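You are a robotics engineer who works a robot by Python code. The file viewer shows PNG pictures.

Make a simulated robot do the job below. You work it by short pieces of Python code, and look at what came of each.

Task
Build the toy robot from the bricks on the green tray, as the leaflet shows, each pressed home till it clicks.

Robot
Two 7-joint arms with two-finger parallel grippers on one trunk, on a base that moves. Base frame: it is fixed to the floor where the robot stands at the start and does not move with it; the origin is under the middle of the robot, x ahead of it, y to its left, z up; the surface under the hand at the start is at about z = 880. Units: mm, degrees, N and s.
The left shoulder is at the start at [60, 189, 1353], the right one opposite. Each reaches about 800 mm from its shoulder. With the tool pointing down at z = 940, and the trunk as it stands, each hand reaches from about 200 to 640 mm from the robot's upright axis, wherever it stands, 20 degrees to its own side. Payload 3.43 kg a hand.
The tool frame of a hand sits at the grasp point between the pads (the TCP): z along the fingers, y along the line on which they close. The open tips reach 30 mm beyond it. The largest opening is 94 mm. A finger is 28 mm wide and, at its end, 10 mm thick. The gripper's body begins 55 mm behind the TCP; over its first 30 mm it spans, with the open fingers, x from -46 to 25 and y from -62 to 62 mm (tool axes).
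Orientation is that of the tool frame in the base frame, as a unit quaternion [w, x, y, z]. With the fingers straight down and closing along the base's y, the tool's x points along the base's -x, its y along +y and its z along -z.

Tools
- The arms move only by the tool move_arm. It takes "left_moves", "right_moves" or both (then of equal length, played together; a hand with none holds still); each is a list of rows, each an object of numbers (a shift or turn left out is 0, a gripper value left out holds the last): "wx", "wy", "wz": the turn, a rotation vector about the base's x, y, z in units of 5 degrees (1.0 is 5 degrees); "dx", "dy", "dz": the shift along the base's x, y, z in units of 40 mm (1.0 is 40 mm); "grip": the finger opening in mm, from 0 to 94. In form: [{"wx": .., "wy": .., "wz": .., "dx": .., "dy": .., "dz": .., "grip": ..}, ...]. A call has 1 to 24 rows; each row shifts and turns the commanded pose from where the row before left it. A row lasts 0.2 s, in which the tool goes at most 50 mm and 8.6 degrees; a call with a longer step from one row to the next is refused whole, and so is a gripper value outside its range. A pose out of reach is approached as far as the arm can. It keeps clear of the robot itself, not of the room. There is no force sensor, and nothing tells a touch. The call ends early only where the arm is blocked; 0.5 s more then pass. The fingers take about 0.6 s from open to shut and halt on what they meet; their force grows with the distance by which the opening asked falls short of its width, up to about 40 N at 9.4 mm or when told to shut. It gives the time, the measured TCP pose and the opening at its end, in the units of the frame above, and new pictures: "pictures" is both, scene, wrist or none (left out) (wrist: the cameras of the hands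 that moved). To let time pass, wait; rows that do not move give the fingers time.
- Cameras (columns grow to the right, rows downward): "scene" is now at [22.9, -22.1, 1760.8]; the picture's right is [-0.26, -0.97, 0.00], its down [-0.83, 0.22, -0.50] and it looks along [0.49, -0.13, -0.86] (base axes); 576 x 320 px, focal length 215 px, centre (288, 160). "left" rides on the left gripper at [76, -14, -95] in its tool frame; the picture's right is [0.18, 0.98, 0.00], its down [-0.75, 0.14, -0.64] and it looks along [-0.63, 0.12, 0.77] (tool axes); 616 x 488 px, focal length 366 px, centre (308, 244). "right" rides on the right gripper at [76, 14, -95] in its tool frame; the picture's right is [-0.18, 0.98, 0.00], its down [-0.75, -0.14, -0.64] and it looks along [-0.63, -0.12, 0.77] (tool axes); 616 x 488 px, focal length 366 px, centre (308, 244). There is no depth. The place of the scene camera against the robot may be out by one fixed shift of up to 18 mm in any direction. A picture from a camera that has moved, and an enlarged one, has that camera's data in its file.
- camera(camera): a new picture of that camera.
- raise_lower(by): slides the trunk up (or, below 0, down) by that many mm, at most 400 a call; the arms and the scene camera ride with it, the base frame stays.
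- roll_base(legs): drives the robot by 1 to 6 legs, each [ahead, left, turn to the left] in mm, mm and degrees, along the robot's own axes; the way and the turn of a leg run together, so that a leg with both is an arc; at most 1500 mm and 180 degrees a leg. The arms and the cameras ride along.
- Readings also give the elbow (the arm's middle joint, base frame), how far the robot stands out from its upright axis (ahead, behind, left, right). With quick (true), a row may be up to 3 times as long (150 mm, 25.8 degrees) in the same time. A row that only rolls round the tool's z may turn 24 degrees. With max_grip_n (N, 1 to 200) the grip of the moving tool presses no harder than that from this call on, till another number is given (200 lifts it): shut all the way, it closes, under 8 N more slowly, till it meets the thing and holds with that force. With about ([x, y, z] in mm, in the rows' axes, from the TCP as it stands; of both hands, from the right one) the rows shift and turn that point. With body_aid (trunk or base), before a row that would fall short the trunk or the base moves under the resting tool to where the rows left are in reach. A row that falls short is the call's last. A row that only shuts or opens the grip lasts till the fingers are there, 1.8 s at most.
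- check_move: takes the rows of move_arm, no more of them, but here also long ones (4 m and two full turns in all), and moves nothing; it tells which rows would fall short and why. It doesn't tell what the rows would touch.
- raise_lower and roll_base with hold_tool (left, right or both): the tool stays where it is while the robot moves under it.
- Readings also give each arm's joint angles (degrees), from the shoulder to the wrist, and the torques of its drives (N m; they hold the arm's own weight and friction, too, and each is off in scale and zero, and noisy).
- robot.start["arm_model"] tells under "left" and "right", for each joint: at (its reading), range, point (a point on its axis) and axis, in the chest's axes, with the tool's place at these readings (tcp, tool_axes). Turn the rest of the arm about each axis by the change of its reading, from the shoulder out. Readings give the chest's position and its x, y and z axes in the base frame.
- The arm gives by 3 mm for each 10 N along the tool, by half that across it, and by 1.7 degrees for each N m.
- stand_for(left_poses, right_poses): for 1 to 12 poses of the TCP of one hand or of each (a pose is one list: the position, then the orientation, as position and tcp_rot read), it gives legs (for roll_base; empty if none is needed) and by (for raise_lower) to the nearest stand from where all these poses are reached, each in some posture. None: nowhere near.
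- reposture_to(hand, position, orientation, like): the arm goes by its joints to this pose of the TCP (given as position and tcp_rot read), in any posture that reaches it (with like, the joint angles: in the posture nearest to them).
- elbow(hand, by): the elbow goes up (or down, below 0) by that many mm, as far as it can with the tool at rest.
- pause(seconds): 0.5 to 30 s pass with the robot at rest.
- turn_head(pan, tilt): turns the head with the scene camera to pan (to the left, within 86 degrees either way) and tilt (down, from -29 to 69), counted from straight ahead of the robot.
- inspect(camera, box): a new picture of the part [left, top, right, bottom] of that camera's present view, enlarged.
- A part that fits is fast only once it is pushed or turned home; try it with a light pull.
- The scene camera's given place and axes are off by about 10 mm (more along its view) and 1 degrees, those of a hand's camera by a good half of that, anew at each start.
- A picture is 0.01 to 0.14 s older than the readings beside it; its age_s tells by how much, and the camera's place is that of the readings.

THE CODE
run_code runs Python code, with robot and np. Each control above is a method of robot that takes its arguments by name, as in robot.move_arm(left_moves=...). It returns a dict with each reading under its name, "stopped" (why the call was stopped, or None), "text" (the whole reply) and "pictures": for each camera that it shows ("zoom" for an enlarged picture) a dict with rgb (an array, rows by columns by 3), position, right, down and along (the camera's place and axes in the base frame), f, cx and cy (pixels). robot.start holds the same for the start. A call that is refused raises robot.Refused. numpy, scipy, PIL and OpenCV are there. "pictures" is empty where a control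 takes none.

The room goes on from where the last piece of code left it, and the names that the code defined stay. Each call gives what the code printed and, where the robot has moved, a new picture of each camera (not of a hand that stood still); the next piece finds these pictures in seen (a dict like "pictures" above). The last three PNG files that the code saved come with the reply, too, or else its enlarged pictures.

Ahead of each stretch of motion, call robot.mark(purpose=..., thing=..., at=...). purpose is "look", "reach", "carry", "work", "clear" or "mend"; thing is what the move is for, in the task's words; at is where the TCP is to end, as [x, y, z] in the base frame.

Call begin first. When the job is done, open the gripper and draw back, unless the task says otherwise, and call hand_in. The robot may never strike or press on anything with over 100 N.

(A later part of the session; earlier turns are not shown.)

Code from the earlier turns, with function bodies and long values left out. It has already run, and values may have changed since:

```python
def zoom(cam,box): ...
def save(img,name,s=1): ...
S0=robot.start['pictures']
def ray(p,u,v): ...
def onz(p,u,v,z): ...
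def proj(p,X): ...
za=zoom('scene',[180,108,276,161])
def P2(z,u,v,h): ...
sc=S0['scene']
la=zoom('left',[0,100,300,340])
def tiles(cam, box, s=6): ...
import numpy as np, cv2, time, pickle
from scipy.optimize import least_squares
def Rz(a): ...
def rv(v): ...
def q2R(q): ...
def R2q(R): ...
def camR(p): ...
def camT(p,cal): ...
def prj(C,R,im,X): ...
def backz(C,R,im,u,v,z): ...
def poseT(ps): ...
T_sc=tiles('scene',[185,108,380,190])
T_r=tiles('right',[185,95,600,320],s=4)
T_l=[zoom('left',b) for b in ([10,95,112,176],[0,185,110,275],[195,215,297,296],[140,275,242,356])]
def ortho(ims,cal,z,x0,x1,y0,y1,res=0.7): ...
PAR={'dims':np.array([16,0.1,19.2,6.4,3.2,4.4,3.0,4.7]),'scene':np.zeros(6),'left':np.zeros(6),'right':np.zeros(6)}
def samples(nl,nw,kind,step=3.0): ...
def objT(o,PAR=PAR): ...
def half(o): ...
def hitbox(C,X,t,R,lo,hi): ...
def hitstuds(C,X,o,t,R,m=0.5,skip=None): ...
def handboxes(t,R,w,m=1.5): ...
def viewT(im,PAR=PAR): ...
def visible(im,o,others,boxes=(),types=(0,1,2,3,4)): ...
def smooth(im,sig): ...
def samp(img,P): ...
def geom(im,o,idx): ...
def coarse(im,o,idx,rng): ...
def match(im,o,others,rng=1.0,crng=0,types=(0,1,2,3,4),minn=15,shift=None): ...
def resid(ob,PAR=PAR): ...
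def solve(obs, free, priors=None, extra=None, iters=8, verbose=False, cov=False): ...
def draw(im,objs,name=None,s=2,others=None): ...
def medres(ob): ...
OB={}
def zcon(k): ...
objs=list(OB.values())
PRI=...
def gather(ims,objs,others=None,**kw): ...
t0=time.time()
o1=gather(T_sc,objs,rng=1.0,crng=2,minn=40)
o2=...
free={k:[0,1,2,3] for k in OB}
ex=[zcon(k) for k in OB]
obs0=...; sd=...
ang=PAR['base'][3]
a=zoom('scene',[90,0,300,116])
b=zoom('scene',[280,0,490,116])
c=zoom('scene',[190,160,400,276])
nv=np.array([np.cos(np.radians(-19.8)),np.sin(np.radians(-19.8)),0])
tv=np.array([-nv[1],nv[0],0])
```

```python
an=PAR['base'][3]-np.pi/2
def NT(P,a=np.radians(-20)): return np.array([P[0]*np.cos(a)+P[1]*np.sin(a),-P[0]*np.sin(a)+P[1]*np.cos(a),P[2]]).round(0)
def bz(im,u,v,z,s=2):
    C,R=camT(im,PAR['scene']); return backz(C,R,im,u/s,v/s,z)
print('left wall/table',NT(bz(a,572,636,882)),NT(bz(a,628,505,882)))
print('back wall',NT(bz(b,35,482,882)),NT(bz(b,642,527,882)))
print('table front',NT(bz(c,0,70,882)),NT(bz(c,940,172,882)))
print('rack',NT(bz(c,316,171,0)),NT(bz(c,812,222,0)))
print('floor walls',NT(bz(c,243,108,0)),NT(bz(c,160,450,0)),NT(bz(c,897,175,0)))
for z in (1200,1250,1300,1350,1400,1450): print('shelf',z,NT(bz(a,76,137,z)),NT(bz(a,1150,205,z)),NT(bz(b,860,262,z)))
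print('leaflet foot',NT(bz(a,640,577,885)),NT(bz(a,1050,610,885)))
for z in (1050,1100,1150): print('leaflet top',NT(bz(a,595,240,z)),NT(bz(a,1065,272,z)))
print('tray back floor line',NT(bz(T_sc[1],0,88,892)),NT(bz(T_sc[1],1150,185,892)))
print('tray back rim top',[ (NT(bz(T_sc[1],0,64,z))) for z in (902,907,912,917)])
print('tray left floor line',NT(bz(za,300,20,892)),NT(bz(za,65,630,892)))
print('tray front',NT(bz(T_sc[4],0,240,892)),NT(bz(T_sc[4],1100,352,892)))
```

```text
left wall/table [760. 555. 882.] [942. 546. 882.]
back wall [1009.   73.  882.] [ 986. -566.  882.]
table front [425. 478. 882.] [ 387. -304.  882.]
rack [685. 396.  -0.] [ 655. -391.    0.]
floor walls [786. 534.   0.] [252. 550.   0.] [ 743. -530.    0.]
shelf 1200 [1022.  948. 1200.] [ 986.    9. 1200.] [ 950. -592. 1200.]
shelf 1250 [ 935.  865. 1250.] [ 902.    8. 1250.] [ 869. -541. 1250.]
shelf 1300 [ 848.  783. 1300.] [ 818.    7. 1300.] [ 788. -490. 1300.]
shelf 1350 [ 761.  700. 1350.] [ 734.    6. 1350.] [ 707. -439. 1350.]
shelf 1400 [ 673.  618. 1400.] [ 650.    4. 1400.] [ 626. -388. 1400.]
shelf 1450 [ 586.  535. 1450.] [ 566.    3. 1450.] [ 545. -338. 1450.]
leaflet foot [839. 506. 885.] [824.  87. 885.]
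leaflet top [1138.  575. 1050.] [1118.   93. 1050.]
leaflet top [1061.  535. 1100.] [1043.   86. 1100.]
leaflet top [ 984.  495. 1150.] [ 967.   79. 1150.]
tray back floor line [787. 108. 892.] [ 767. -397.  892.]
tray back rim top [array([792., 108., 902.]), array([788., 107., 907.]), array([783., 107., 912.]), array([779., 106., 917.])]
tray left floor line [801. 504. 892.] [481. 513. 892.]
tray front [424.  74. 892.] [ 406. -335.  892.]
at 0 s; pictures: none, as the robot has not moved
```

```python
lib2 = r'''
LOG=[]; SHOTS={}; STATE={}
def upd(r):
    for k,v in r.items():
        if k not in ('pictures','text'): STATE[k]=v
    LOG.append({k:v for k,v in r.items() if k!='pictures'})
    if r.get('stopped'): print('STOPPED:',r['stopped'])
    return r
def tcp(h): return np.array(STATE[h+'_position'],float), q2R(STATE[h+'_tcp_rot'])
def Rdown(yaw): return Rz(np.radians(yaw))@np.diag([-1.,1,-1])
def yawof(R): return np.degrees(np.arctan2(-R[1,0],-R[0,0]))
def allboxes(m=2):
    B=[]
    for h in ('left','right'):
        t,R=tcp(h); B+=handboxes(t,R,STATE[h+'_width'],m=m)
    return B
def shoot(cam,objs,s=3,maxt=6,others=None,pad=5,boxes=None):
    r=upd(robot.camera(camera=cam)); full=r['pictures'][cam]
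    key='s%d'%len(SHOTS); PAR[key]=np.zeros(6)
    bx=allboxes() if boxes is None else boxes
    full.update(cam=cam,shot=key,boxes=bx)
    H,W=full['rgb'].shape[:2]; tw,th=W/s,H/s
    pts=[]
    for o in objs:
        idx=np.where(visible(full,o,others or objs))[0]
        if len(idx)>25: pts.append(geom(full,o,idx)[0]+.5)
    ims=[]
    if pts:
        pts=np.concatenate(pts); n0=len(pts)
        while len(pts)>max(25,0.03*n0) and len(ims)<maxt:
            best=None
            for x0 in np.linspace(0,W-tw,41):
                inx=(pts[:,0]>x0+pad)&(pts[:,0]<x0+tw-pad)
                if not inx.any(): continue
                for y0 in np.linspace(0,H-th,33):
                    k=inx&(pts[:,1]>y0+pad)&(pts[:,1]<y0+th-pad)
                    c=k.sum()
                    if c:
                        q=pts[k]; c=c-0.01*np.abs((q.min(0)+q.max(0))/2-[x0+tw/2,y0+th/2]).sum()
                        if best is None or c>best[0]: best=(c,x0,y0,k)
            if best is None: break
            _,x0,y0,k=best; pts=pts[~k]
            z=zoom(cam,[float(x0),float(y0),float(x0+tw),float(y0+th)])
            z.update(cam=cam,shot=key,boxes=bx); ims.append(z)
    sh=dict(key=key,cam=cam,full=full,ims=ims,state=dict(STATE),obs=[])
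    SHOTS[key]=sh
    return sh
def show(*keys):
    for h in ('left','right'):
        t,R=tcp(h)
        print(h,t,'yaw %.2f'%yawof(R),'tilt',np.degrees(R[:2,2]).round(2),'w',STATE[h+'_width'],'j',STATE[h+'_joint angles'],'elbow',STATE[h+'_elbow'])
    print('t',STATE['time'],'base',STATE['robot x, y, heading'],'chest',STATE['chest position'])
'''
open('/workdir/lib2.py','w').write(lib2); exec(lib2)
upd(robot.start)
# hip: seen in part by the scene and right cameras
C,R=camT(T_sc[1],PAR['scene']); zt=PAR['tray'][0]+23
p0,p1,p2=[backz(C,R,T_sc[1],u/2,v/2,zt) for u,v in ((1040,348),(1081,357),(1035,377))]
d=(p1-p0)/np.linalg.norm(p1-p0); cc=(p0+p2)/2+d*40
PAR['hip'][:]=[cc[0],cc[1],PAR['tray'][0],np.arctan2(d[1],d[0]),0,0]; print(PAR['hip'])
robot.mark(purpose='reach',thing='dark grey 2x4 bricks (feet)',at=[407,277,1072])
r=upd(robot.raise_lower(by=-130)); print(r['text'])
sA=[shoot('right',objs,3,4),shoot('left',objs,3,3),shoot('scene',objs,5,4)]
for sh in sA[:2]:
    t,R=tcp(sh['cam']); print((sh['full']['position']-t)@R,(R.T@camR(sh['full'])).round(4))
save(sA[0]['full']['rgb'],'a.png'); save(sA[1]['full']['rgb'],'b.png'); save(sA[2]['full']['rgb'],'c.png')
```

```text
[ 478.20628107 -566.56504329  892.02336014   -2.12540533    0.
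    0.        ]
time: 2.1
left_position: [406.6, 276.4, 1071.7]
left_tcp_rot: [-0.002, 0.001, 1.0, 0.0]
left_width: 93.8
left_joint angles: [14.3, 19.7, 16.6, 109.1, -0.1, 34.7, -14.3]
left_joint torques: [-0.04, -8.0, -7.96, -3.36, -0.09, -0.12, 0.02]
left_elbow: [234.1, 232.1, 1478.1]
right_position: [276.1, -387.4, 1076.7]
right_tcp_rot: [0.0, 0.0, 1.0, 0.001]
right_width: 93.8
right_joint angles: [42.5, 8.3, 21.2, 121.2, -0.1, 29.4, -42.4]
right_joint torques: [0.17, -5.85, -5.36, -2.65, -0.14, -0.15, -0.02]
right_elbow: [156.5, -278.2, 1500.8]
trunk travel left (down, up): [-795.0, 195.0]
robot x, y, heading: [-0.5, 0.3, -0.1]
stands out: [457.0, 230.0, 339.0, 450.0]
chest position: [1.7, -0.6, 1222.5]
chest axes: [[1.0, 0.0, -0.0008], [0.0, 1.0, 0.0002], [0.0008, -0.0002, 1.0]]
head pan, tilt: [-15.0, 59.7]
[ 75.2         12.99237421 -96.17420763] [[-0.1858 -0.7553 -0.6285]
 [ 0.9826 -0.1412 -0.1208]
 [ 0.0025 -0.64    0.7684]]
[ 76.45163724 -14.15255164 -94.79489673] [[ 1.854e-01 -7.514e-01 -6.332e-01]
 [ 9.827e-01  1.419e-01  1.194e-01]
 [ 2.000e-04 -6.444e-01  7.647e-01]]
at 2 s; pictures: scene, right, left, a.png, b.png, c.png
```

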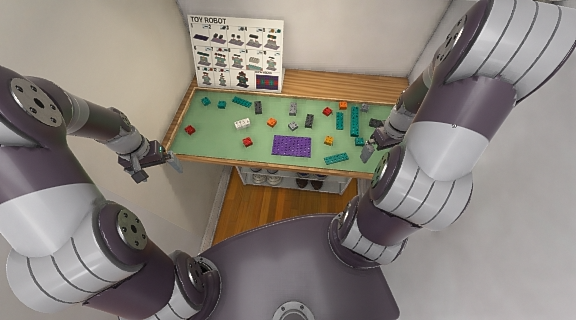

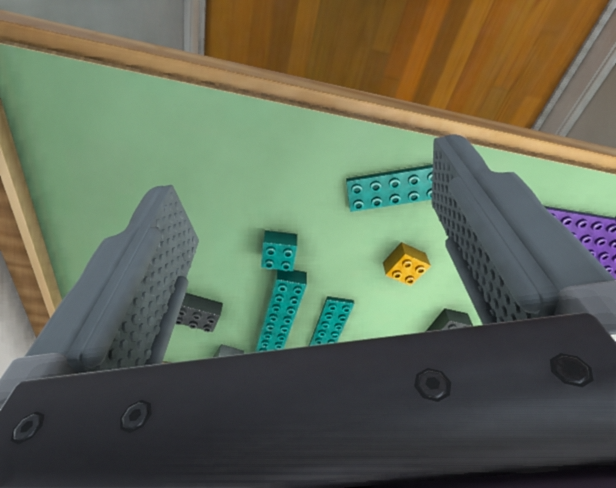

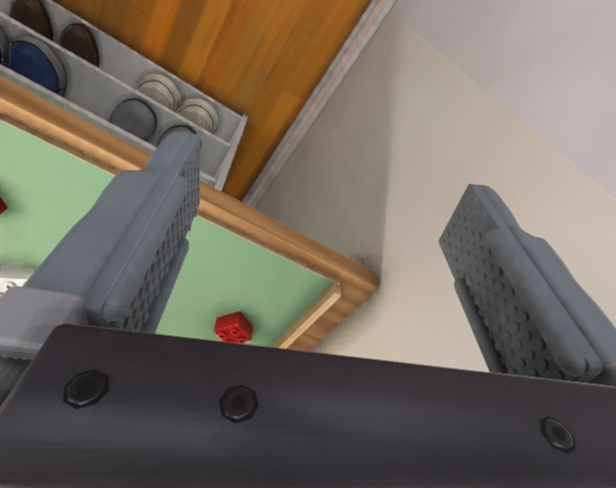

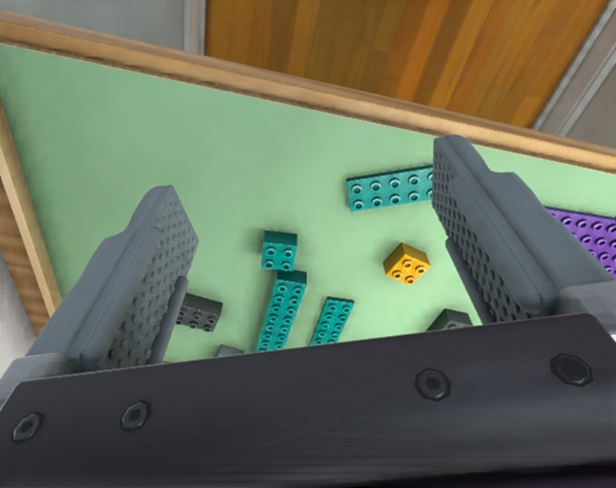

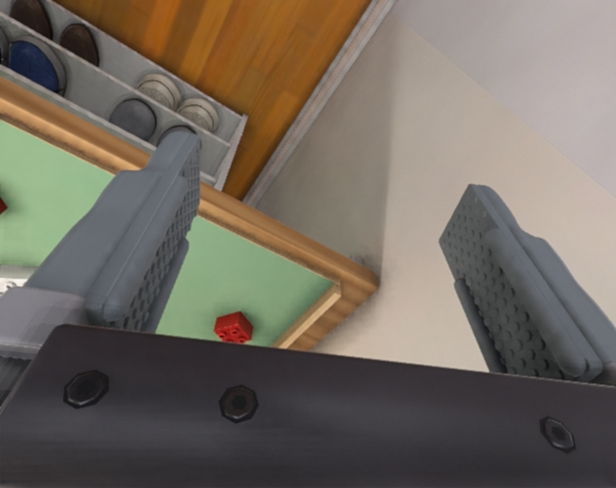

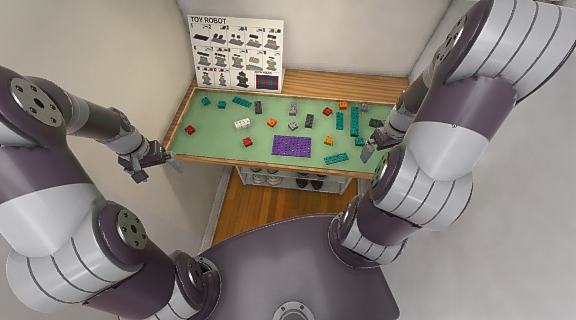

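```python
for sh in sA: print(sh['cam'],sh['full']['position'],sh['full']['along'],sh['full']['right'],len(sh['ims']))
for k in ('right','left','scene'): print(S0[k]['position'],S0[k]['along'],S0[k]['right'])
obs0=[ob for ob in obs0 if ob['o']['name']!='hip']
def refit(shots,rounds,allobs,free,ex,objs=objs,pri=None,minn=40):
    for rg,cr in rounds:
        for sh in shots: sh['obs']=gather(sh['ims'],objs,rng=rg,crng=cr,minn=minn)
        sd=solve(allobs+[ob for sh in shots for ob in sh['obs']],free,pri or PRI,ex,iters=8,cov=True)
    for sh in shots: print(sh['key'],sh['cam'],[(ob['o']['name'],round(medres(ob),2)) for ob in sh['obs']],PAR[sh['key']].round(4))
    return sd
PRI['dims']=(np.array([16,0.1,19.2,6.4,6.4,4.4,3.0,4.7]),[.3,.3,1,2,3,1,.5,.5])
free['dims']=range(8)
for sh in sA: free[sh['key']]=range(6); PRI[sh['key']]=(np.zeros(6),[.2]*3+[.0004]*3)
sd=refit(sA,[(1.2,4),(0.8,0),(0.6,0)],obs0,free,ex)
for k in ('scene','left','right','tray','dims','hip'): print(k,PAR[k].round(4),sd[k].round(4))
```

```text
right [ 200.9 -374.6 1172.9] [ 0.6285 -0.1193 -0.7686] [ 1.858e-01  9.826e-01 -6.000e-04] 3
left [ 330.5  262.4 1166.8] [ 0.6304  0.1181 -0.7672] [-1.835e-01  9.830e-01  6.000e-04] 1
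scene [  22.3  -22.  1631. ] [ 0.4871 -0.13   -0.8636] [-0.258  -0.9661  0.    ] 3
[ 201.  -374.9 1302. ] [ 0.6313 -0.1174 -0.7666] [1.837e-01 9.830e-01 6.000e-04]
[ 331.2  263.1 1296.8] [ 0.6305  0.1193 -0.7671] [-1.850e-01  9.827e-01  8.000e-04]
[  22.9  -22.1 1760.8] [ 0.4868 -0.13   -0.8638] [-0.258  -0.9661  0.    ]
s0 right [('plateB', 0.06), ('beam', 0.07), ('tealC', 0.05), ('yellow', 0.04), ('plateC', 0.06), ('plateB', 0.06), ('beam', 0.06), ('tealC', 0.05), ('hip', 0.06), ('yellow', 0.04), ('base', 0.04)] [-3.924e-01  1.929e-01 -3.670e-02  1.000e-04 -3.000e-04  1.500e-03]
s1 left [('redA', 0.1)] [ 1.970e-02  6.476e-01  7.750e-02  6.000e-04 -1.000e-04  9.000e-04]
s2 scene [('orangeA', 0.07), ('legA', 0.07), ('neck', 0.12), ('footB', 0.09), ('redC', 0.09), ('orangeB', 0.11), ('plateB', 0.11), ('beam', 0.1), ('legB', 0.17), ('tealC', 0.07), ('yellow', 0.07), ('plateC', 0.07), ('base', 0.07), ('hip', 0.11), ('tealA', 0.1), ('tealB', 0.12), ('plateA', 0.1), ('footA', 0.13), ('redA', 0.1), ('white', 0.1), ('redB', 0.06), ('orangeA', 0.07), ('base', 0.07), ('legA', 0.08), ('footB', 0.1), ('plateB', 0.11), ('beam', 0.1), ('tealC', 0.09), ('yellow', 0.08), ('plateC', 0.06), ('base', 0.07), ('hip', 0.13)] [-0.0549  0.0194 -0.0682  0.0001  0.0002 -0.0001]
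scene [-8.56100e+00  2.26630e+00 -2.06386e+01 -1.19000e-02  8.70000e-03
  1.56000e-02] [3.0146e+00 2.7646e+00 3.8167e+00 5.0000e-04 2.3000e-03 3.9000e-03]
left [-3.2028e+00 -2.4608e+00  4.2862e+00  1.2200e-02 -3.2000e-03 -8.7000e-03] [2.8493e+00 2.8801e+00 3.9157e+00 6.0000e-04 3.0000e-03 3.5000e-03]
right [ 1.3465 -0.2354  0.8405  0.0128  0.0137  0.0028] [2.7844e+00 2.9146e+00 3.9530e+00 4.0000e-04 2.9000e-03 3.5000e-03]
tray [891.375   0.      0.   ] [3.397]
dims [16.0272  0.2905 18.8062  5.9904  6.0042  4.2629  2.8913  4.5605] [0.0196 0.0103 0.0407 0.0572 0.0836 0.0231 0.0083 0.0178]
hip [ 478.1572 -567.8824  891.373    -2.1763    0.        0.    ] [4.0465 2.9739 3.3971 0.0056]
at 2 s; pictures: none, as the robot has not moved
```

```python
lib3 = r'''
CMD={}
def dense(P,r):
    # P: waypoints [x,y,z,yaw,grip]; corners rounded with radius r (list or number)
    P=np.array(P,float); out=[P[0]]
    rs=r if np.ndim(r) else [r]*len(P)
    for i in range(1,len(P)-1):
        a,b,c=P[i-1],P[i],P[i+1]
        la=max(np.linalg.norm((b-a)[:3]),1e-6); lc=max(np.linalg.norm((c-b)[:3]),1e-6)
        fa=min(rs[i-1]/la,.5 if i>1 else .8); fc=min(rs[i-1]/lc,.5 if i<len(P)-2 else .8)
        p,q=b+(a-b)*fa,b+(c-b)*fc
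        for t in np.linspace(0,1,15): out.append((1-t)**2*p+2*t*(1-t)*b+t*t*q)
    out.append(P[-1]); return np.array(out)
def timing(Dn,v,w):
    ds=np.maximum(np.linalg.norm(np.diff(Dn[:,:3],axis=0),axis=1)/v,np.abs(np.diff(Dn[:,3]))/w)
    ds=np.maximum(ds,np.abs(np.diff(Dn[:,4]))/40)+1e-9
    return np.concatenate([[0],np.cumsum(ds)])
def prof(N):
    i=np.arange(N); return np.minimum(1,np.minimum((i+1)/2.0,(N-i)/2.6))
def plan(h,wps,r=30,v=47,w=8.3,N=None):
    c=CMD[h]; P=[list(c)]
    for q in wps:
        q=list(q); P.append([P[-1][i] if (i>=len(q) or q[i] is None) else q[i] for i in range(5)])
    Dn=dense(P,r); s=timing(Dn,v,w)
    n=1
    while prof(n).sum()<s[-1] and s[-1]>0.5: n+=1
    if N is not None: n=max(n,N)
    u=np.concatenate([[0],np.cumsum(prof(n))]); u*=s[-1]/u[-1]
    return np.stack([np.interp(u,s,Dn[:,k]) for k in range(5)],1)
def rows(Q):
    R=[]
    for a,b in zip(Q[:-1],Q[1:]):
        d=b-a; R.append(dict(dx=float(d[0]/40),dy=float(d[1]/40),dz=float(d[2]/40),wz=float(d[3]/5),grip=float(np.clip(b[4],0,94))))
    return R
def run(Qs,**kw):
    n=max(len(Q) for Q in Qs.values())
    Qs={h:np.vstack([Q]+[Q[-1:]]*(n-len(Q))) for h,Q in Qs.items()}
    i=0
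    while i<n-1:
        j=min(n-1,i+24)
        r=upd(robot.move_arm(**{h+'_moves':rows(Q[i:j+1]) for h,Q in Qs.items()},**kw))
        for h,Q in Qs.items(): CMD[h]=Q[j].copy()
        if r['stopped']: print(r['text']); raise RuntimeError('stopped')
        i=j
    return r
def check(Qs):
    n=max(len(Q) for Q in Qs.values())
    Qs={h:np.vstack([Q]+[Q[-1:]]*(n-len(Q))) for h,Q in Qs.items()}
    if n>25:
        k=np.round(np.linspace(0,n-1,25)).astype(int); Qs={h:Q[k] for h,Q in Qs.items()}
    return robot.check_move(**{h+'_moves':rows(Q) for h,Q in Qs.items()})['text']
def both(L,R,**kw):
    a=plan('left',L,**kw); b=plan('right',R,**kw); N=max(len(a),len(b))-1
    return {'left':plan('left',L,N=N,**kw),'right':plan('right',R,N=N,**kw)}
'''
open('/workdir/lib3.py','w').write(lib3); exec(lib3)
CMD['left']=np.array([406.8,276.8,1071.8,0,94.]); CMD['right']=np.array([277.0,-388.0,1077,0,94.])
Q=both([[350,190,1050,8,60]],[[330,-140,1050,-7,60]])
print(check(Q)); print(len(Q['left']))
robot.mark(purpose='reach',thing='dark grey 2x4 bricks (feet)',at=[350,190,1050])
r=run(Q); show()
sB=[shoot('right',objs,3,5),shoot('left',objs,3,4),shoot('scene',objs,5,4)]
```

```text
every row is in reach
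8
left [ 349.9  189.6 1049.8] yaw 8.26 tilt [-0.13  0.22] w 59.9 j [0.0, 11.6, 22.7, 122.5, -0.5, 23.3, 8.6] elbow [209.5, 189.2, 1488.2]
right [ 331.7 -138.6 1049.5] yaw -7.00 tilt [-0.1   0.24] w 59.9 j [-10.3, 8.4, 25.5, 123.9, 0.5, 22.1, 16.8] elbow [201.2, -165.2, 1492.7]
t 5.0 base [-0.5, 0.3, -0.1] chest [2.1, -0.1, 1222.4]
at 5 s; pictures: scene, right, left, 060_zoom.png, 061_zoom.png, 062_zoom.png
```

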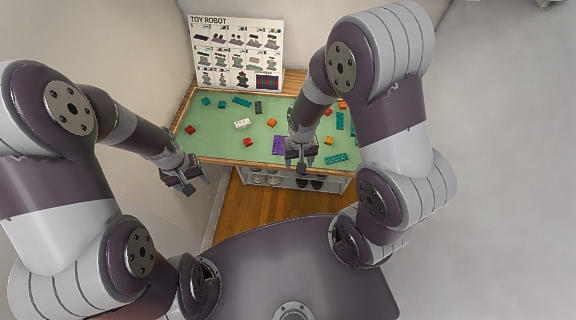

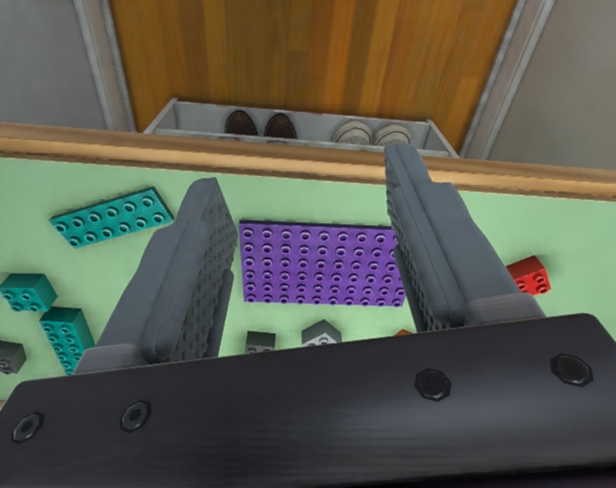

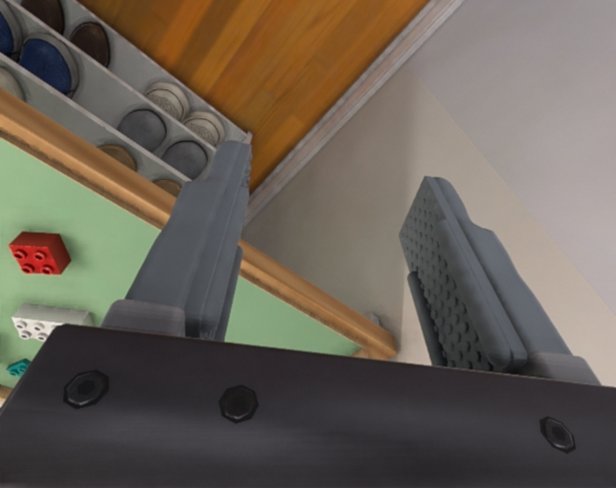

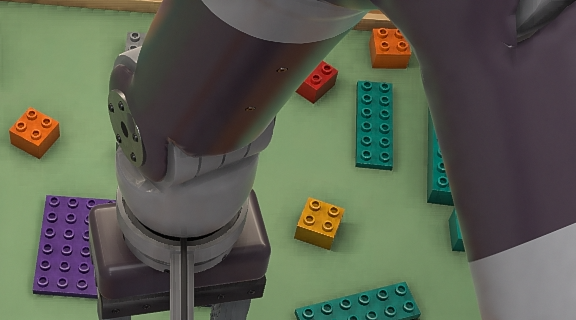

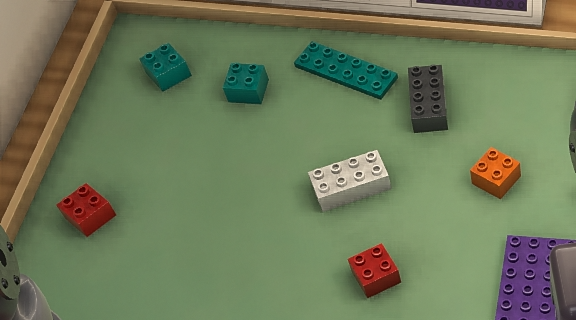

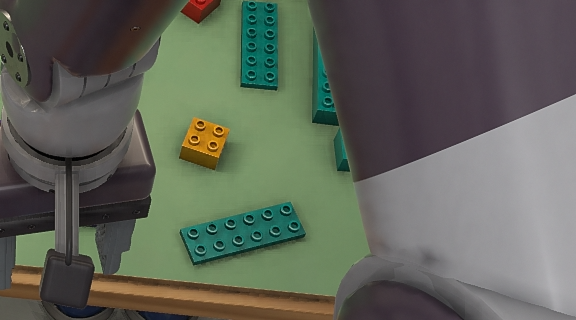

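```python
PAR['s_r0']=np.zeros(6);PAR['s_l0']=np.zeros(6);PAR['s_c0']=np.zeros(6)
for ob in obs0: ob['im']['shot']={'right':'s_r0','left':'s_l0','scene':'s_c0'}[ob['im']['cam']]
for im in T_sc+T_r+T_l: im['shot']={'right':'s_r0','left':'s_l0','scene':'s_c0'}[im['cam']]
SHP=(np.zeros(6),[.5]*3+[.0015]*3)
for k in ['s_r0','s_l0','s_c0']+[s['key'] for s in sA+sB]: free[k]=range(6); PRI[k]=SHP
sd=refit(sB[:2],[(1.2,5),(0.8,0),(0.6,0)],obs0+[ob for s in sA for ob in s['obs']],free,ex)
for k in ('scene','left','right','tray','dims'): print(k,PAR[k].round(4),sd[k].round(4))
pre=dict(STATE)
robot.mark(purpose='reach',thing='bricks on the green tray',at=[581,25,1050])
r=upd(robot.roll_base(legs=[[188,10,-22]])); print(r['text'])
```

```text
s3 right [('legA', 0.04), ('base', 0.04), ('beam', 0.05), ('tealC', 0.04), ('plateC', 0.05), ('beam', 0.06), ('tealC', 0.05), ('hip', 0.06), ('redB', 0.06)] [-9.000e-03  3.481e-01  4.304e-01  1.000e-03 -1.300e-03 -1.000e-04]
s4 left [('redB', 0.05)] [ 1.927e-01  1.688e-01  3.879e-01 -2.000e-04 -1.300e-03  6.000e-04]
scene [-9.02370e+00  2.63800e+00 -2.12155e+01 -1.19000e-02  1.11000e-02
  2.03000e-02] [2.9594e+00 2.5263e+00 3.9550e+00 1.2000e-03 1.6000e-03 2.3000e-03]
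left [-4.8256e+00 -1.2943e+00  4.1248e+00  1.1100e-02 -3.6000e-03 -5.0000e-03] [2.6201e+00 2.6412e+00 3.5528e+00 1.3000e-03 2.1000e-03 2.2000e-03]
right [ 0.6485 -1.9698 -0.8583  0.0115  0.0115  0.0069] [2.6403e+00 2.5869e+00 3.4940e+00 9.0000e-04 1.7000e-03 2.0000e-03]
tray [891.2868   0.       0.    ] [3.3005]
dims [16.0354  0.2961 18.8204  6.0073  6.0457  4.2692  2.8891  4.5478] [0.0322 0.0093 0.0462 0.05   0.0658 0.0202 0.0088 0.0175]
time: 7.0
left_position: [580.1, 20.9, 1049.5]
left_tcp_rot: [-0.002, 0.117, 0.993, 0.001]
left_width: 59.9
left_joint angles: [0.0, 11.5, 22.7, 122.5, -0.5, 23.4, 8.6]
left_joint torques: [-0.22, -7.33, -6.98, -2.09, -0.07, -0.01, 0.02]
left_elbow: [448.4, 72.2, 1490.3]
right_position: [443.7, -277.2, 1048.8]
right_tcp_rot: [-0.002, 0.247, 0.969, 0.003]
right_width: 59.9
right_joint angles: [-10.3, 8.5, 25.5, 123.8, 0.5, 22.2, 16.8]
right_joint torques: [0.15, -6.56, -5.3, -1.9, -0.09, -0.08, -0.03]
right_elbow: [308.5, -251.0, 1490.5]
trunk travel left (down, up): [-795.0, 195.0]
robot x, y, heading: [184.1, -25.0, -21.6]
stands out: [399.0, 258.0, 254.0, 267.0]
chest position: [188.3, -25.6, 1222.6]
chest axes: [[0.9292, -0.3694, -0.0024], [0.3694, 0.9293, 0.0], [0.0022, -0.0009, 1.0]]
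head pan, tilt: [-15.0, 59.7]
at 7 s; pictures: scene, right, left
```

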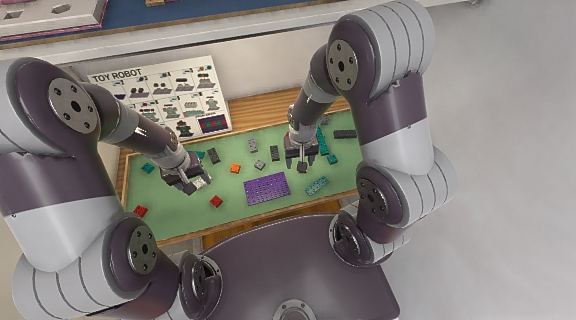

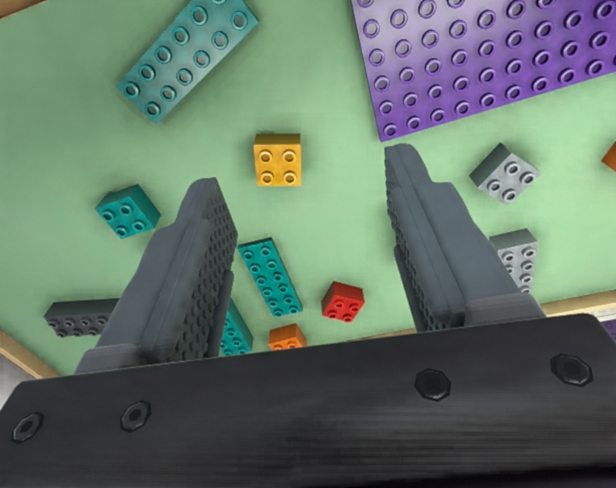

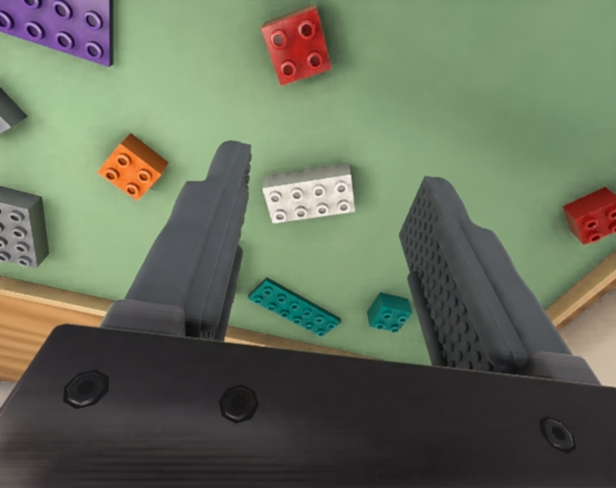

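```python
sC=[shoot('right',objs,3,6),shoot('left',objs,3,6),shoot('scene',objs,5,4)]
for k in [s['key'] for s in sC]: free[k]=range(6); PRI[k]=SHP
OLD=obs0+[ob for s in sA+sB for ob in s['obs']]
sd=refit(sC[:2],[(1.2,7),(0.8,0),(0.6,0)],OLD,free,ex)
for k in ('scene','left','right','tray','dims'): print(k,PAR[k].round(4),sd[k].round(4))
a2=zoom('scene',[0,0,160,89]); save(a2['rgb'],'a.png',2)
b2=zoom('scene',[140,0,340,111]); save(b2['rgb'],'b.png',2)
draw(sC[2]['ims'][0],objs,'c.png')
```

```text
s6 right [('redC', 0.06), ('plateB', 0.04), ('beam', 0.03), ('base', 0.09), ('yellow', 0.06), ('plateC', 0.13), ('tealC', 0.04), ('hip', 0.05), ('legA', 0.03), ('base', 0.06)] [-1.032e-01 -2.855e-01  5.025e-01  0.000e+00  3.000e-04 -3.000e-04]
s7 left [('tealB', 0.06), ('plateA', 0.06), ('white', 0.04), ('orangeA', 0.03), ('neck', 0.04), ('base', 0.06), ('white', 0.05), ('redB', 0.1), ('redA', 0.06), ('redB', 0.11)] [-0.0888 -0.1892 -0.24    0.0011 -0.0004 -0.0006]
scene [-8.43340e+00 -1.15700e+00 -1.57121e+01 -1.13000e-02  1.00000e-02
  1.85000e-02] [1.5381e+00 1.8762e+00 3.1369e+00 1.1000e-03 1.4000e-03 1.8000e-03]
left [-8.3016e+00  7.1400e-01  8.4175e+00  1.0000e-02 -1.0000e-03 -5.8000e-03] [1.4768e+00 2.2382e+00 2.8033e+00 1.0000e-03 1.5000e-03 1.6000e-03]
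right [0.7176 1.8146 4.6963 0.0111 0.0127 0.0054] [1.1407e+00 2.1196e+00 2.6657e+00 8.0000e-04 1.3000e-03 1.5000e-03]
tray [889.8118   0.       0.    ] [3.2259]
dims [16.0169  0.2881 18.7962  5.9742  5.9981  4.2509  2.9158  4.5646] [0.0248 0.0075 0.0366 0.0395 0.0488 0.0167 0.0069 0.0138]
at 7 s; pictures: a.png, b.png, c.png
```

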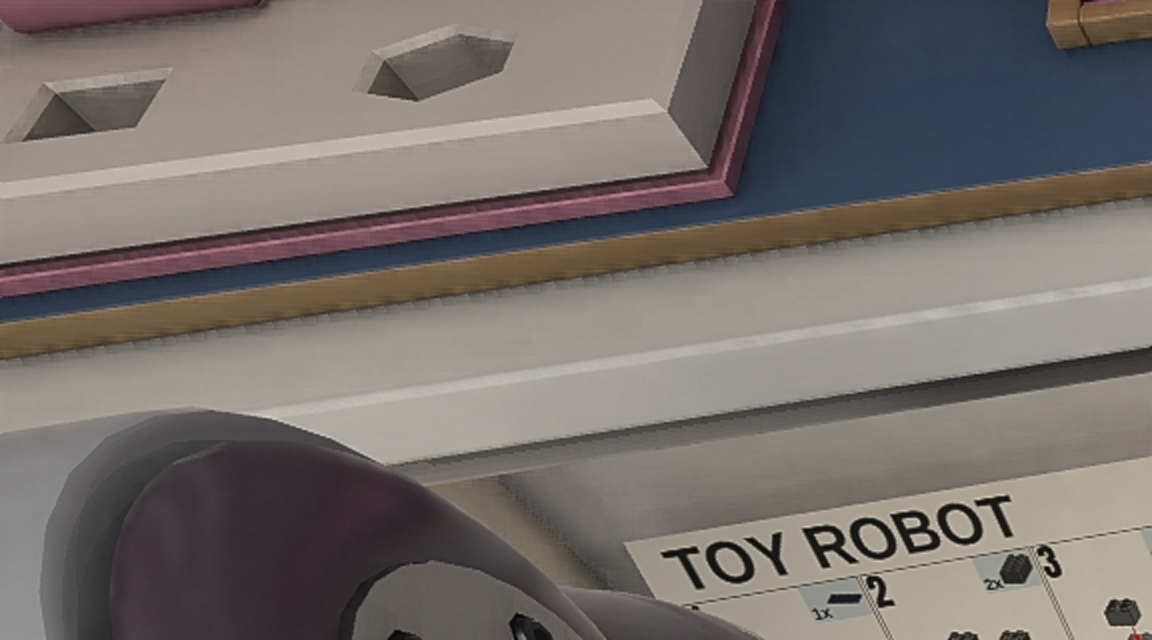

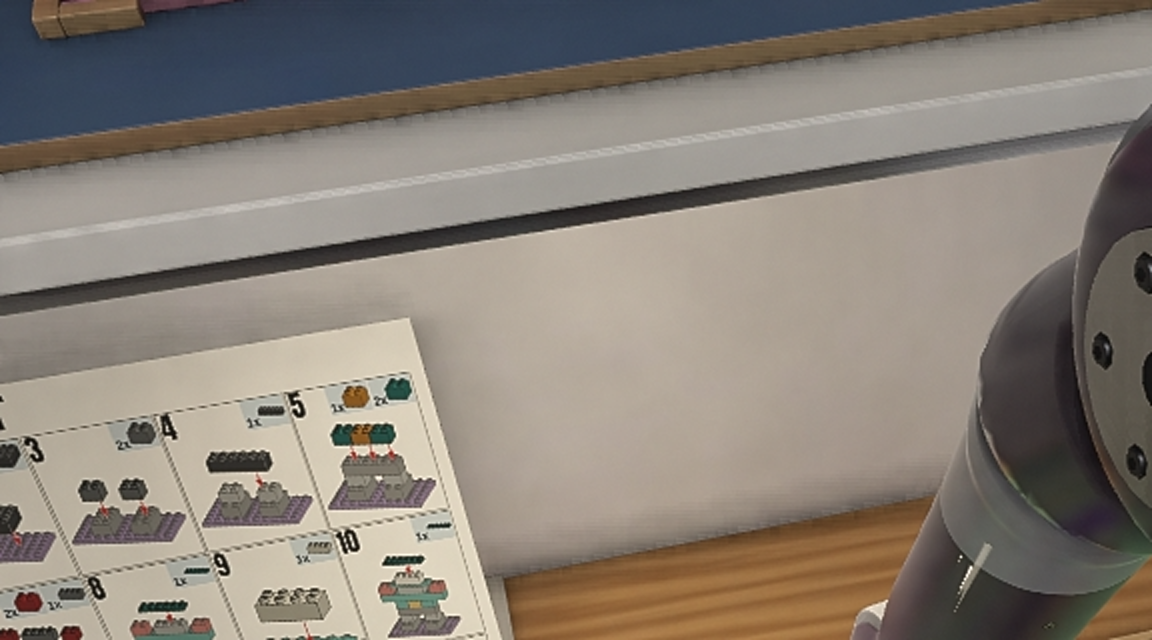

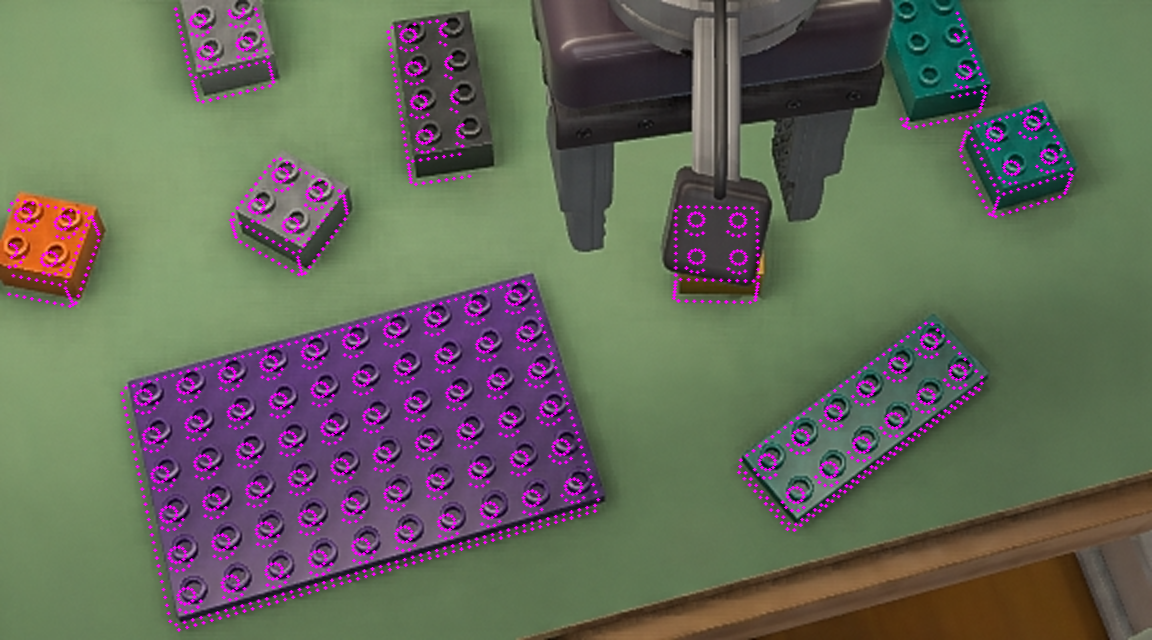

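```python
lib4 = r'''
def prj(C,R,im,X):
    Y=(np.asarray(X,float)-C)@R
    x=Y[...,0]/Y[...,2]; y=Y[...,1]/Y[...,2]
    c=PAR[im['cam']]; s=(1+c[6])*(1+c[7]*np.minimum(x*x+y*y,3))
    return np.stack([im['cx']+im['f']*x*s-.5, im['cy']+im['f']*y*s-.5],-1)
def viewT(im,PAR=PAR):
    C,R=camT(im,PAR[im['cam']])
    k=im.get('shot')
    if k in PAR:
        e=PAR[k]; C=C+e[:3]; R=rv(e[3:])@R
    return C,R
'''
for k in ('scene','left','right'):
    PAR[k]=np.concatenate([PAR[k][:6],[0,0]]); PRI[k]=(np.zeros(8),list(PRI[k][1][:6])+[.01,.02]); free[k]=range(8)
open('/workdir/lib4.py','w').write(lib4); exec(lib4)
PRI['dims']=(np.array([16,0.1,19.2,6.4,6.4,4.4,3.0,4.7]),[.05,.3,1,2,3,1,.5,.5])
sd=refit(sC[:2],[(0.6,0)],OLD,free,ex)
np.set_printoptions(suppress=True,linewidth=160)
for k in ('scene','left','right','tray','dims'): print(k,PAR[k].round(4),sd[k].round(4))
def plane(im,p,q):
    C,R=camT(im,PAR['scene'])
    d=[R@np.array([(u/2-im['cx'])/im['f'],(v/2-im['cy'])/im['f'],1]) for u,v in (p,q)]
    n=np.cross(*d); return n/np.linalg.norm(n),C
def inter(P1,P2):
    a=np.radians(-22); t=np.array([-np.sin(a),np.cos(a),0]); out=[]
    for tt in (300,0,-200):
        X=np.linalg.solve(np.array([P1[0],P2[0],t]),np.array([P1[0]@P1[1],P2[0]@P2[1],tt])); out.append(NT(X,a))
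    return out
print('top edge',inter(plane(a,(76,137),(1150,205)),plane(b2,(0,243),(1150,75))))
print('bottom edge',inter(plane(a,(92,166),(1150,235)),plane(b2,(0,296),(1130,122))))
print('strip',inter(plane(a,(392,196),(1150,248)),plane(b2,(0,314),(900,172))))
```

```text
s6 right [('redC', 0.07), ('plateB', 0.04), ('beam', 0.04), ('base', 0.09), ('yellow', 0.05), ('plateC', 0.13), ('tealC', 0.04), ('hip', 0.05), ('legA', 0.03), ('base', 0.06)] [-8.510e-02 -2.828e-01  4.671e-01  0.000e+00  3.000e-04 -3.000e-04]
s7 left [('tealB', 0.06), ('plateA', 0.06), ('white', 0.04), ('orangeA', 0.03), ('neck', 0.04), ('base', 0.06), ('white', 0.05), ('redB', 0.09), ('redA', 0.06), ('redB', 0.1)] [-0.1253 -0.163  -0.2003  0.0011 -0.0005 -0.0006]
scene [ -8.1542  -1.0397 -16.8468  -0.0112   0.0098   0.0183   0.0015  -0.0014] [1.5201 1.8957 3.529  0.0012 0.0014 0.0019 0.0021 0.0014]
left [-8.5649  0.6103  8.6709  0.0101 -0.0007 -0.006  -0.0009 -0.0006] [1.4219 2.2426 2.8092 0.001  0.0015 0.0016 0.0011 0.0006]
right [ 0.6109  1.8328  4.538   0.011   0.0128  0.0051  0.0006 -0.0003] [1.1393 2.1202 2.69   0.0008 0.0014 0.0016 0.0009 0.0004]
tray [889.9204   0.       0.    ] [3.2222]
dims [16.0112  0.2872 18.7918  5.9717  6.0123  4.2503  2.9148  4.5631] [0.0233 0.0077 0.0353 0.0397 0.0513 0.0166 0.0067 0.0135]
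top edge [array([ 597.,  300., 1435.]), array([ 626.,    0., 1417.]), array([ 645., -200., 1404.])]
bottom edge [array([ 597.,  300., 1420.]), array([ 613.,   -0., 1409.]), array([ 623., -200., 1401.])]
strip [array([ 585.,  300., 1421.]), array([ 568.,   -0., 1430.]), array([ 556., -200., 1436.])]
at 7 s; pictures: none, as the robot has not moved
```

```python
for k in ('scene','left','right'): PAR[k][6:]=0; free[k]=range(6)
PAR['dims'][0]=16; free['dims']=range(1,8)
sd=refit(sC[:2],[(0.6,0)],OLD,free,ex)
def tri(L):
    A=np.zeros((3,3));bb=np.zeros(3)
    for im,u,v in L:
        C,R=camT(im,PAR['scene']); d=R@np.array([(u/2-im['cx'])/im['f'],(v/2-im['cy'])/im['f'],1]); d/=np.linalg.norm(d)
        M=np.eye(3)-np.outer(d,d); A+=M; bb+=M@C
    return np.linalg.solve(A,bb)
A22=np.radians(-22)
print(NT(tri([(a,743,113),(a2,733,196)]),A22),NT(tri([(a,897,72),(a2,1060,48)]),A22),NT(tri([(a,735,70),(a2,660,102)]),A22))
print('leaflet',NT(tri([(a,595,240),(a2,625,542)]),A22),NT(tri([(a,1065,272),(b2,410,319)]),A22))
for z in (1420,1430,1440,1450): print(z,NT(bz(a2,300,413,z),A22),NT(bz(b2,0,243,z),A22),NT(bz(b2,1150,75,z),A22))
FT={}
FT['r60a']=zoom('right',[160,165,262,246]); FT['r60b']=zoom('right',[360,135,470,222])
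FT['l60a']=zoom('left',[165,130,275,217]); FT['l60b']=zoom('left',[385,165,487,246])
save(np.hstack([FT['r60a']['rgb'],FT['r60b']['rgb']]),'a.png'); save(np.hstack([FT['l60a']['rgb'],FT['l60b']['rgb']]),'b.png')
```

```text
s6 right [('redC', 0.07), ('plateB', 0.04), ('beam', 0.04), ('base', 0.09), ('yellow', 0.06), ('plateC', 0.13), ('tealC', 0.04), ('hip', 0.05), ('legA', 0.03), ('base', 0.06)] [-0.1331 -0.29    0.5537  0.      0.0003 -0.0003]
s7 left [('tealB', 0.06), ('plateA', 0.05), ('white', 0.04), ('orangeA', 0.04), ('neck', 0.04), ('base', 0.06), ('white', 0.05), ('redB', 0.1), ('redA', 0.06), ('redB', 0.11)] [-0.09   -0.1081 -0.1915  0.0012 -0.0005 -0.0005]
[ 673.  247. 1426.] [ 688.  162. 1442.] [ 657.  240. 1455.]
leaflet [1011.  547. 1126.] [ 841.   95. 1233.]
1420 [ 620.  335. 1420.] [ 620.  182. 1420.] [ 614. -188. 1420.]
1430 [ 602.  322. 1430.] [ 601.  175. 1430.] [ 595. -178. 1430.]
1440 [ 583.  308. 1440.] [ 583.  169. 1440.] [ 577. -168. 1440.]
1450 [ 564.  295. 1450.] [ 564.  162. 1450.] [ 559. -159. 1450.]
at 7 s; pictures: a.png, b.png
```

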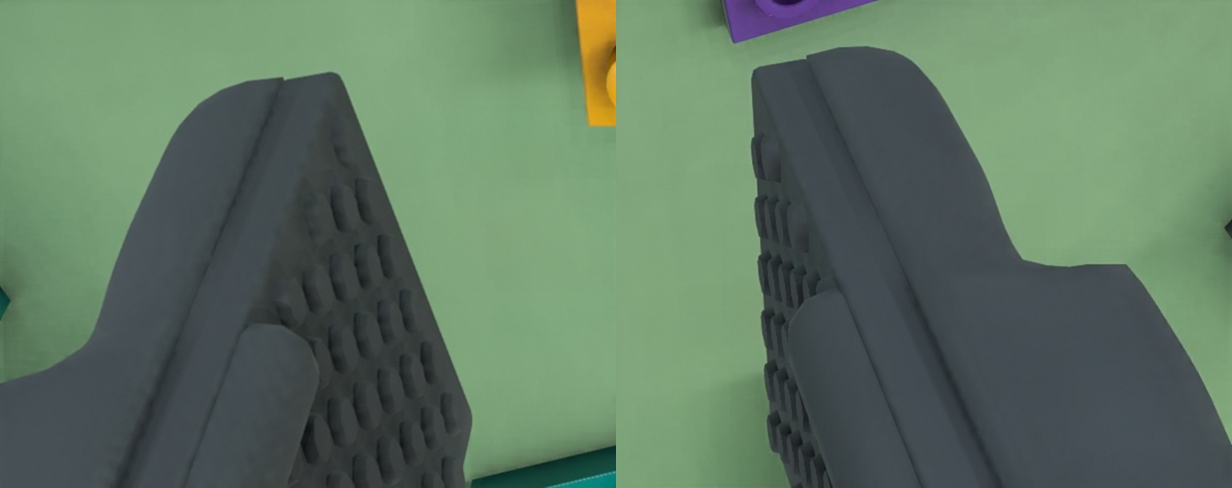

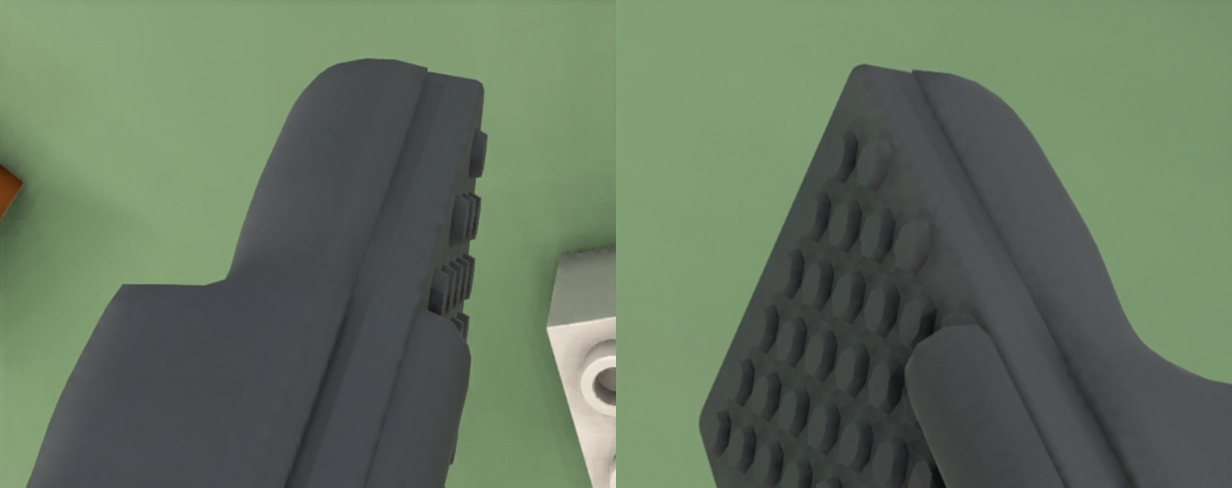

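```python
def crop(im,u,v,half=20,s=8):
    M=np.array([[s,0,-(u-half)*s+(s-1)/2],[0,s,-(v-half)*s+(s-1)/2]],float)
    o=cv2.warpAffine(im['rgb'],M,(2*half*s,2*half*s),flags=cv2.INTER_CUBIC)
    o=np.clip((o.astype(float)-40)*1.9,0,255).astype(np.uint8)
    c=int(half*s+(s-1)/2); 
    for k in range(-half,half+1,5):
        cv2.line(o,(c+k*s,0),(c+k*s,6),(255,0,0),1); cv2.line(o,(0,c+k*s),(6,c+k*s),(255,0,0),1)
    cv2.drawMarker(o,(c,c),(255,0,0),cv2.MARKER_CROSS,14,1)
    return o
# notch points
NP=[('right',60,-1,FT['r60a'],284,78),('right',60,1,FT['r60b'],191,56),('right',94,1,T_r[1],436,164),('right',94,-1,S0['right'],163,186),
    ('left',60,-1,FT['l60a'],428,68),('left',60,1,FT['l60b'],296,70),('left',94,-1,la,386,68),('left',94,1,S0['left'],480,185)]
save(np.vstack([np.hstack([crop(q[3],q[4],q[5]) for q in NP[i:i+4]]) for i in (0,4)]),'a.png')
for h in ('right','left'):
    Ms=[];ts=[]
    for sh in SHOTS.values():
        if sh['cam']==h:
            t=np.array(sh['state'][h+'_position']);R=q2R(sh['state'][h+'_tcp_rot'])
            Ms.append(R.T@camR(sh['full'])); ts.append((sh['full']['position']-t)@R)
    print(h,np.array(ts).round(2)); print(np.mean(Ms,0).round(4),np.std(Ms,0).max())
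```

```text
right [[ 75.2   12.99 -96.17]
 [ 77.01  12.1  -94.38]
 [ 77.49  13.38 -94.22]]
[[-0.1856 -0.754  -0.6301]
 [ 0.9826 -0.1409 -0.1209]
 [ 0.0024 -0.6416  0.7671]] 0.0012074130030935175
left [[ 76.45 -14.15 -94.79]
 [ 77.22 -13.28 -94.32]
 [ 75.27 -13.12 -94.7 ]]
[[ 0.1838 -0.7532 -0.6316]
 [ 0.983   0.1406  0.1184]
 [-0.0004 -0.6426  0.7662]] 0.0013701189634713544
at 7 s; pictures: a.png
```

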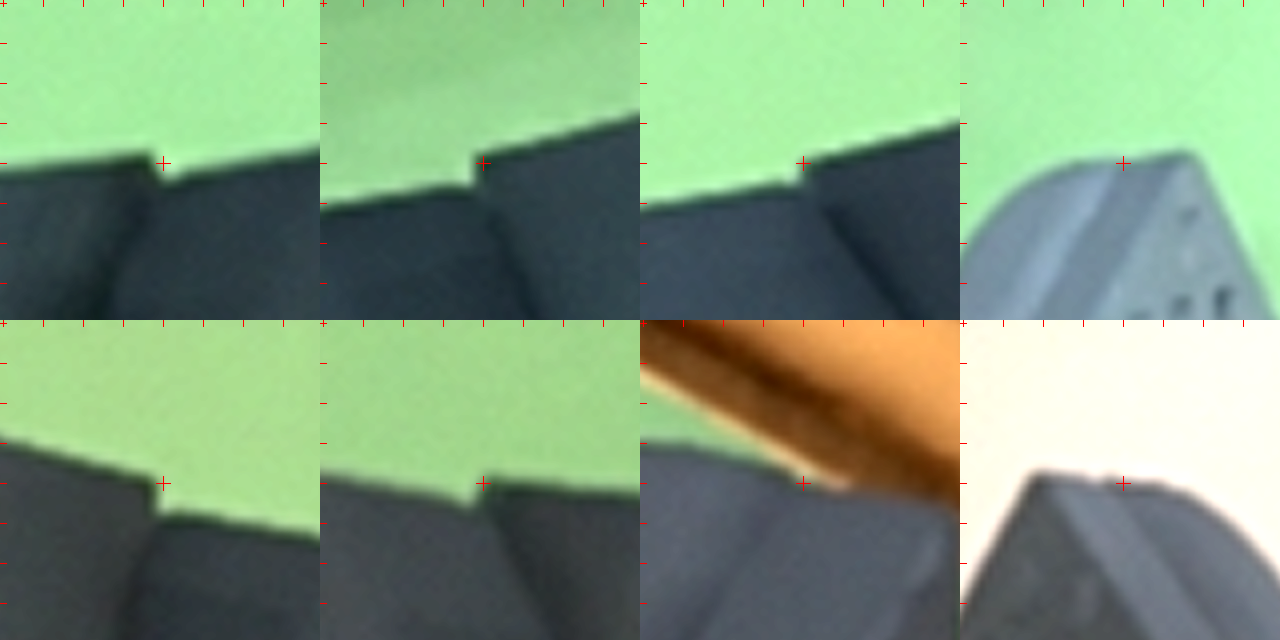

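```python
FO=[('right',60,-1,FT['r60a'],282.3,76.7,'n',.6),('right',60,1,FT['r60b'],189.9,54.9,'n',.6),('right',94,1,T_r[1],435.8,163.8,'n',.6),('right',94,-1,S0['right'],162.5,185.4,'n',.7),
    ('left',60,-1,FT['l60a'],427.1,67.7,'n',.6),('left',60,1,FT['l60b'],295.8,69.1,'n',.6),('left',94,-1,la,385.2,67.3,'n',1.),('left',94,1,S0['left'],477.8,184.4,'n',.6),
    ('right',60,-1,FT['r60a'],338,70,'c',2.5),('right',60,-1,FT['r60a'],474,416,'f',3),('left',60,1,FT['l60b'],240,62,'c',2.5),('left',60,1,FT['l60b'],81,422,'f',3)]
def orth(M):
    U,_,V=np.linalg.svd(M); return U@V
MR={'right':orth(np.array([[-0.1847,-0.7536,-0.6309],[0.9828,-0.1408,-0.1196],[0.001,-0.6421,0.7666]])),
    'left':orth(np.array([[0.1847,-0.7536,-0.6309],[0.9828,0.1408,0.1196],[-0.001,-0.6421,0.7666]]))}
MT={'right':np.array([76.3,13.5,-94.8]),'left':np.array([76.3,-13.5,-94.8])}
def fres(p):
    out=[]
    for h,w,s,im,u,v,k,sg in FO:
        C=p[:3] if h=='right' else p[3:6]; R=MR[h]@rv(PAR[h][3:6]+(p[10:13] if h=='right' else p[13:16]))
        X={'n':[p[6],s*(w/2+p[7]),30],'c':[p[8],s*(w/2+p[9]),30],'f':[-p[8],s*(w/2+p[9]),30]}[k]
        out+=list((prj(C,R,dict(im,cam=h),np.array(X))-[u,v])/sg)
    return np.array(out+list(p[10:16]/0.0015))
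s=least_squares(fres,np.concatenate([MT['right'],MT['left'],[12,3,12,0],np.zeros(6)]))
print(s.x.round(3)); print(np.sqrt(np.diag(np.linalg.inv(s.jac.T@s.jac))).round(3)); print(s.fun.round(1))
for h,C in (('right',s.x[:3]),('left',s.x[3:6])):
    print(h,'from fingers',(C-MT[h])@MR[h],'from BA',PAR[h][:3].round(2),sd[h][:3].round(2))
```

```text
[ 72.582  13.047 -89.891  68.329 -21.526 -85.855  13.819   4.102  13.637   0.635  -0.     -0.      0.001   0.     -0.      0.001]
[0.318 0.222 0.394 0.319 0.216 0.423 0.118 0.122 0.112 0.142 0.001 0.001 0.001 0.001 0.001 0.001]
[-0.  -0.2  0.3  0.3 -0.2 -0.1  0.3 -0.6  0.2  0.1 -0.   0.3 -0.6 -1.1  0.3 -0.6 -0.1 -0.2 -0.5  0.5 -0.4  0.  -0.1 -0.3 -0.  -0.3  0.9  0.  -0.2  0.5]
right from fingers [ 0.2469609  -0.28630455  6.1628623 ] from BA [0.47 1.97 4.85] [1.08 2.11 2.66]
left from fingers [-9.370843   -0.86794198 10.92777043] from BA [-8.98  0.6   8.36] [1.09 2.23 2.8 ]
at 7 s; pictures: none, as the robot has not moved
```

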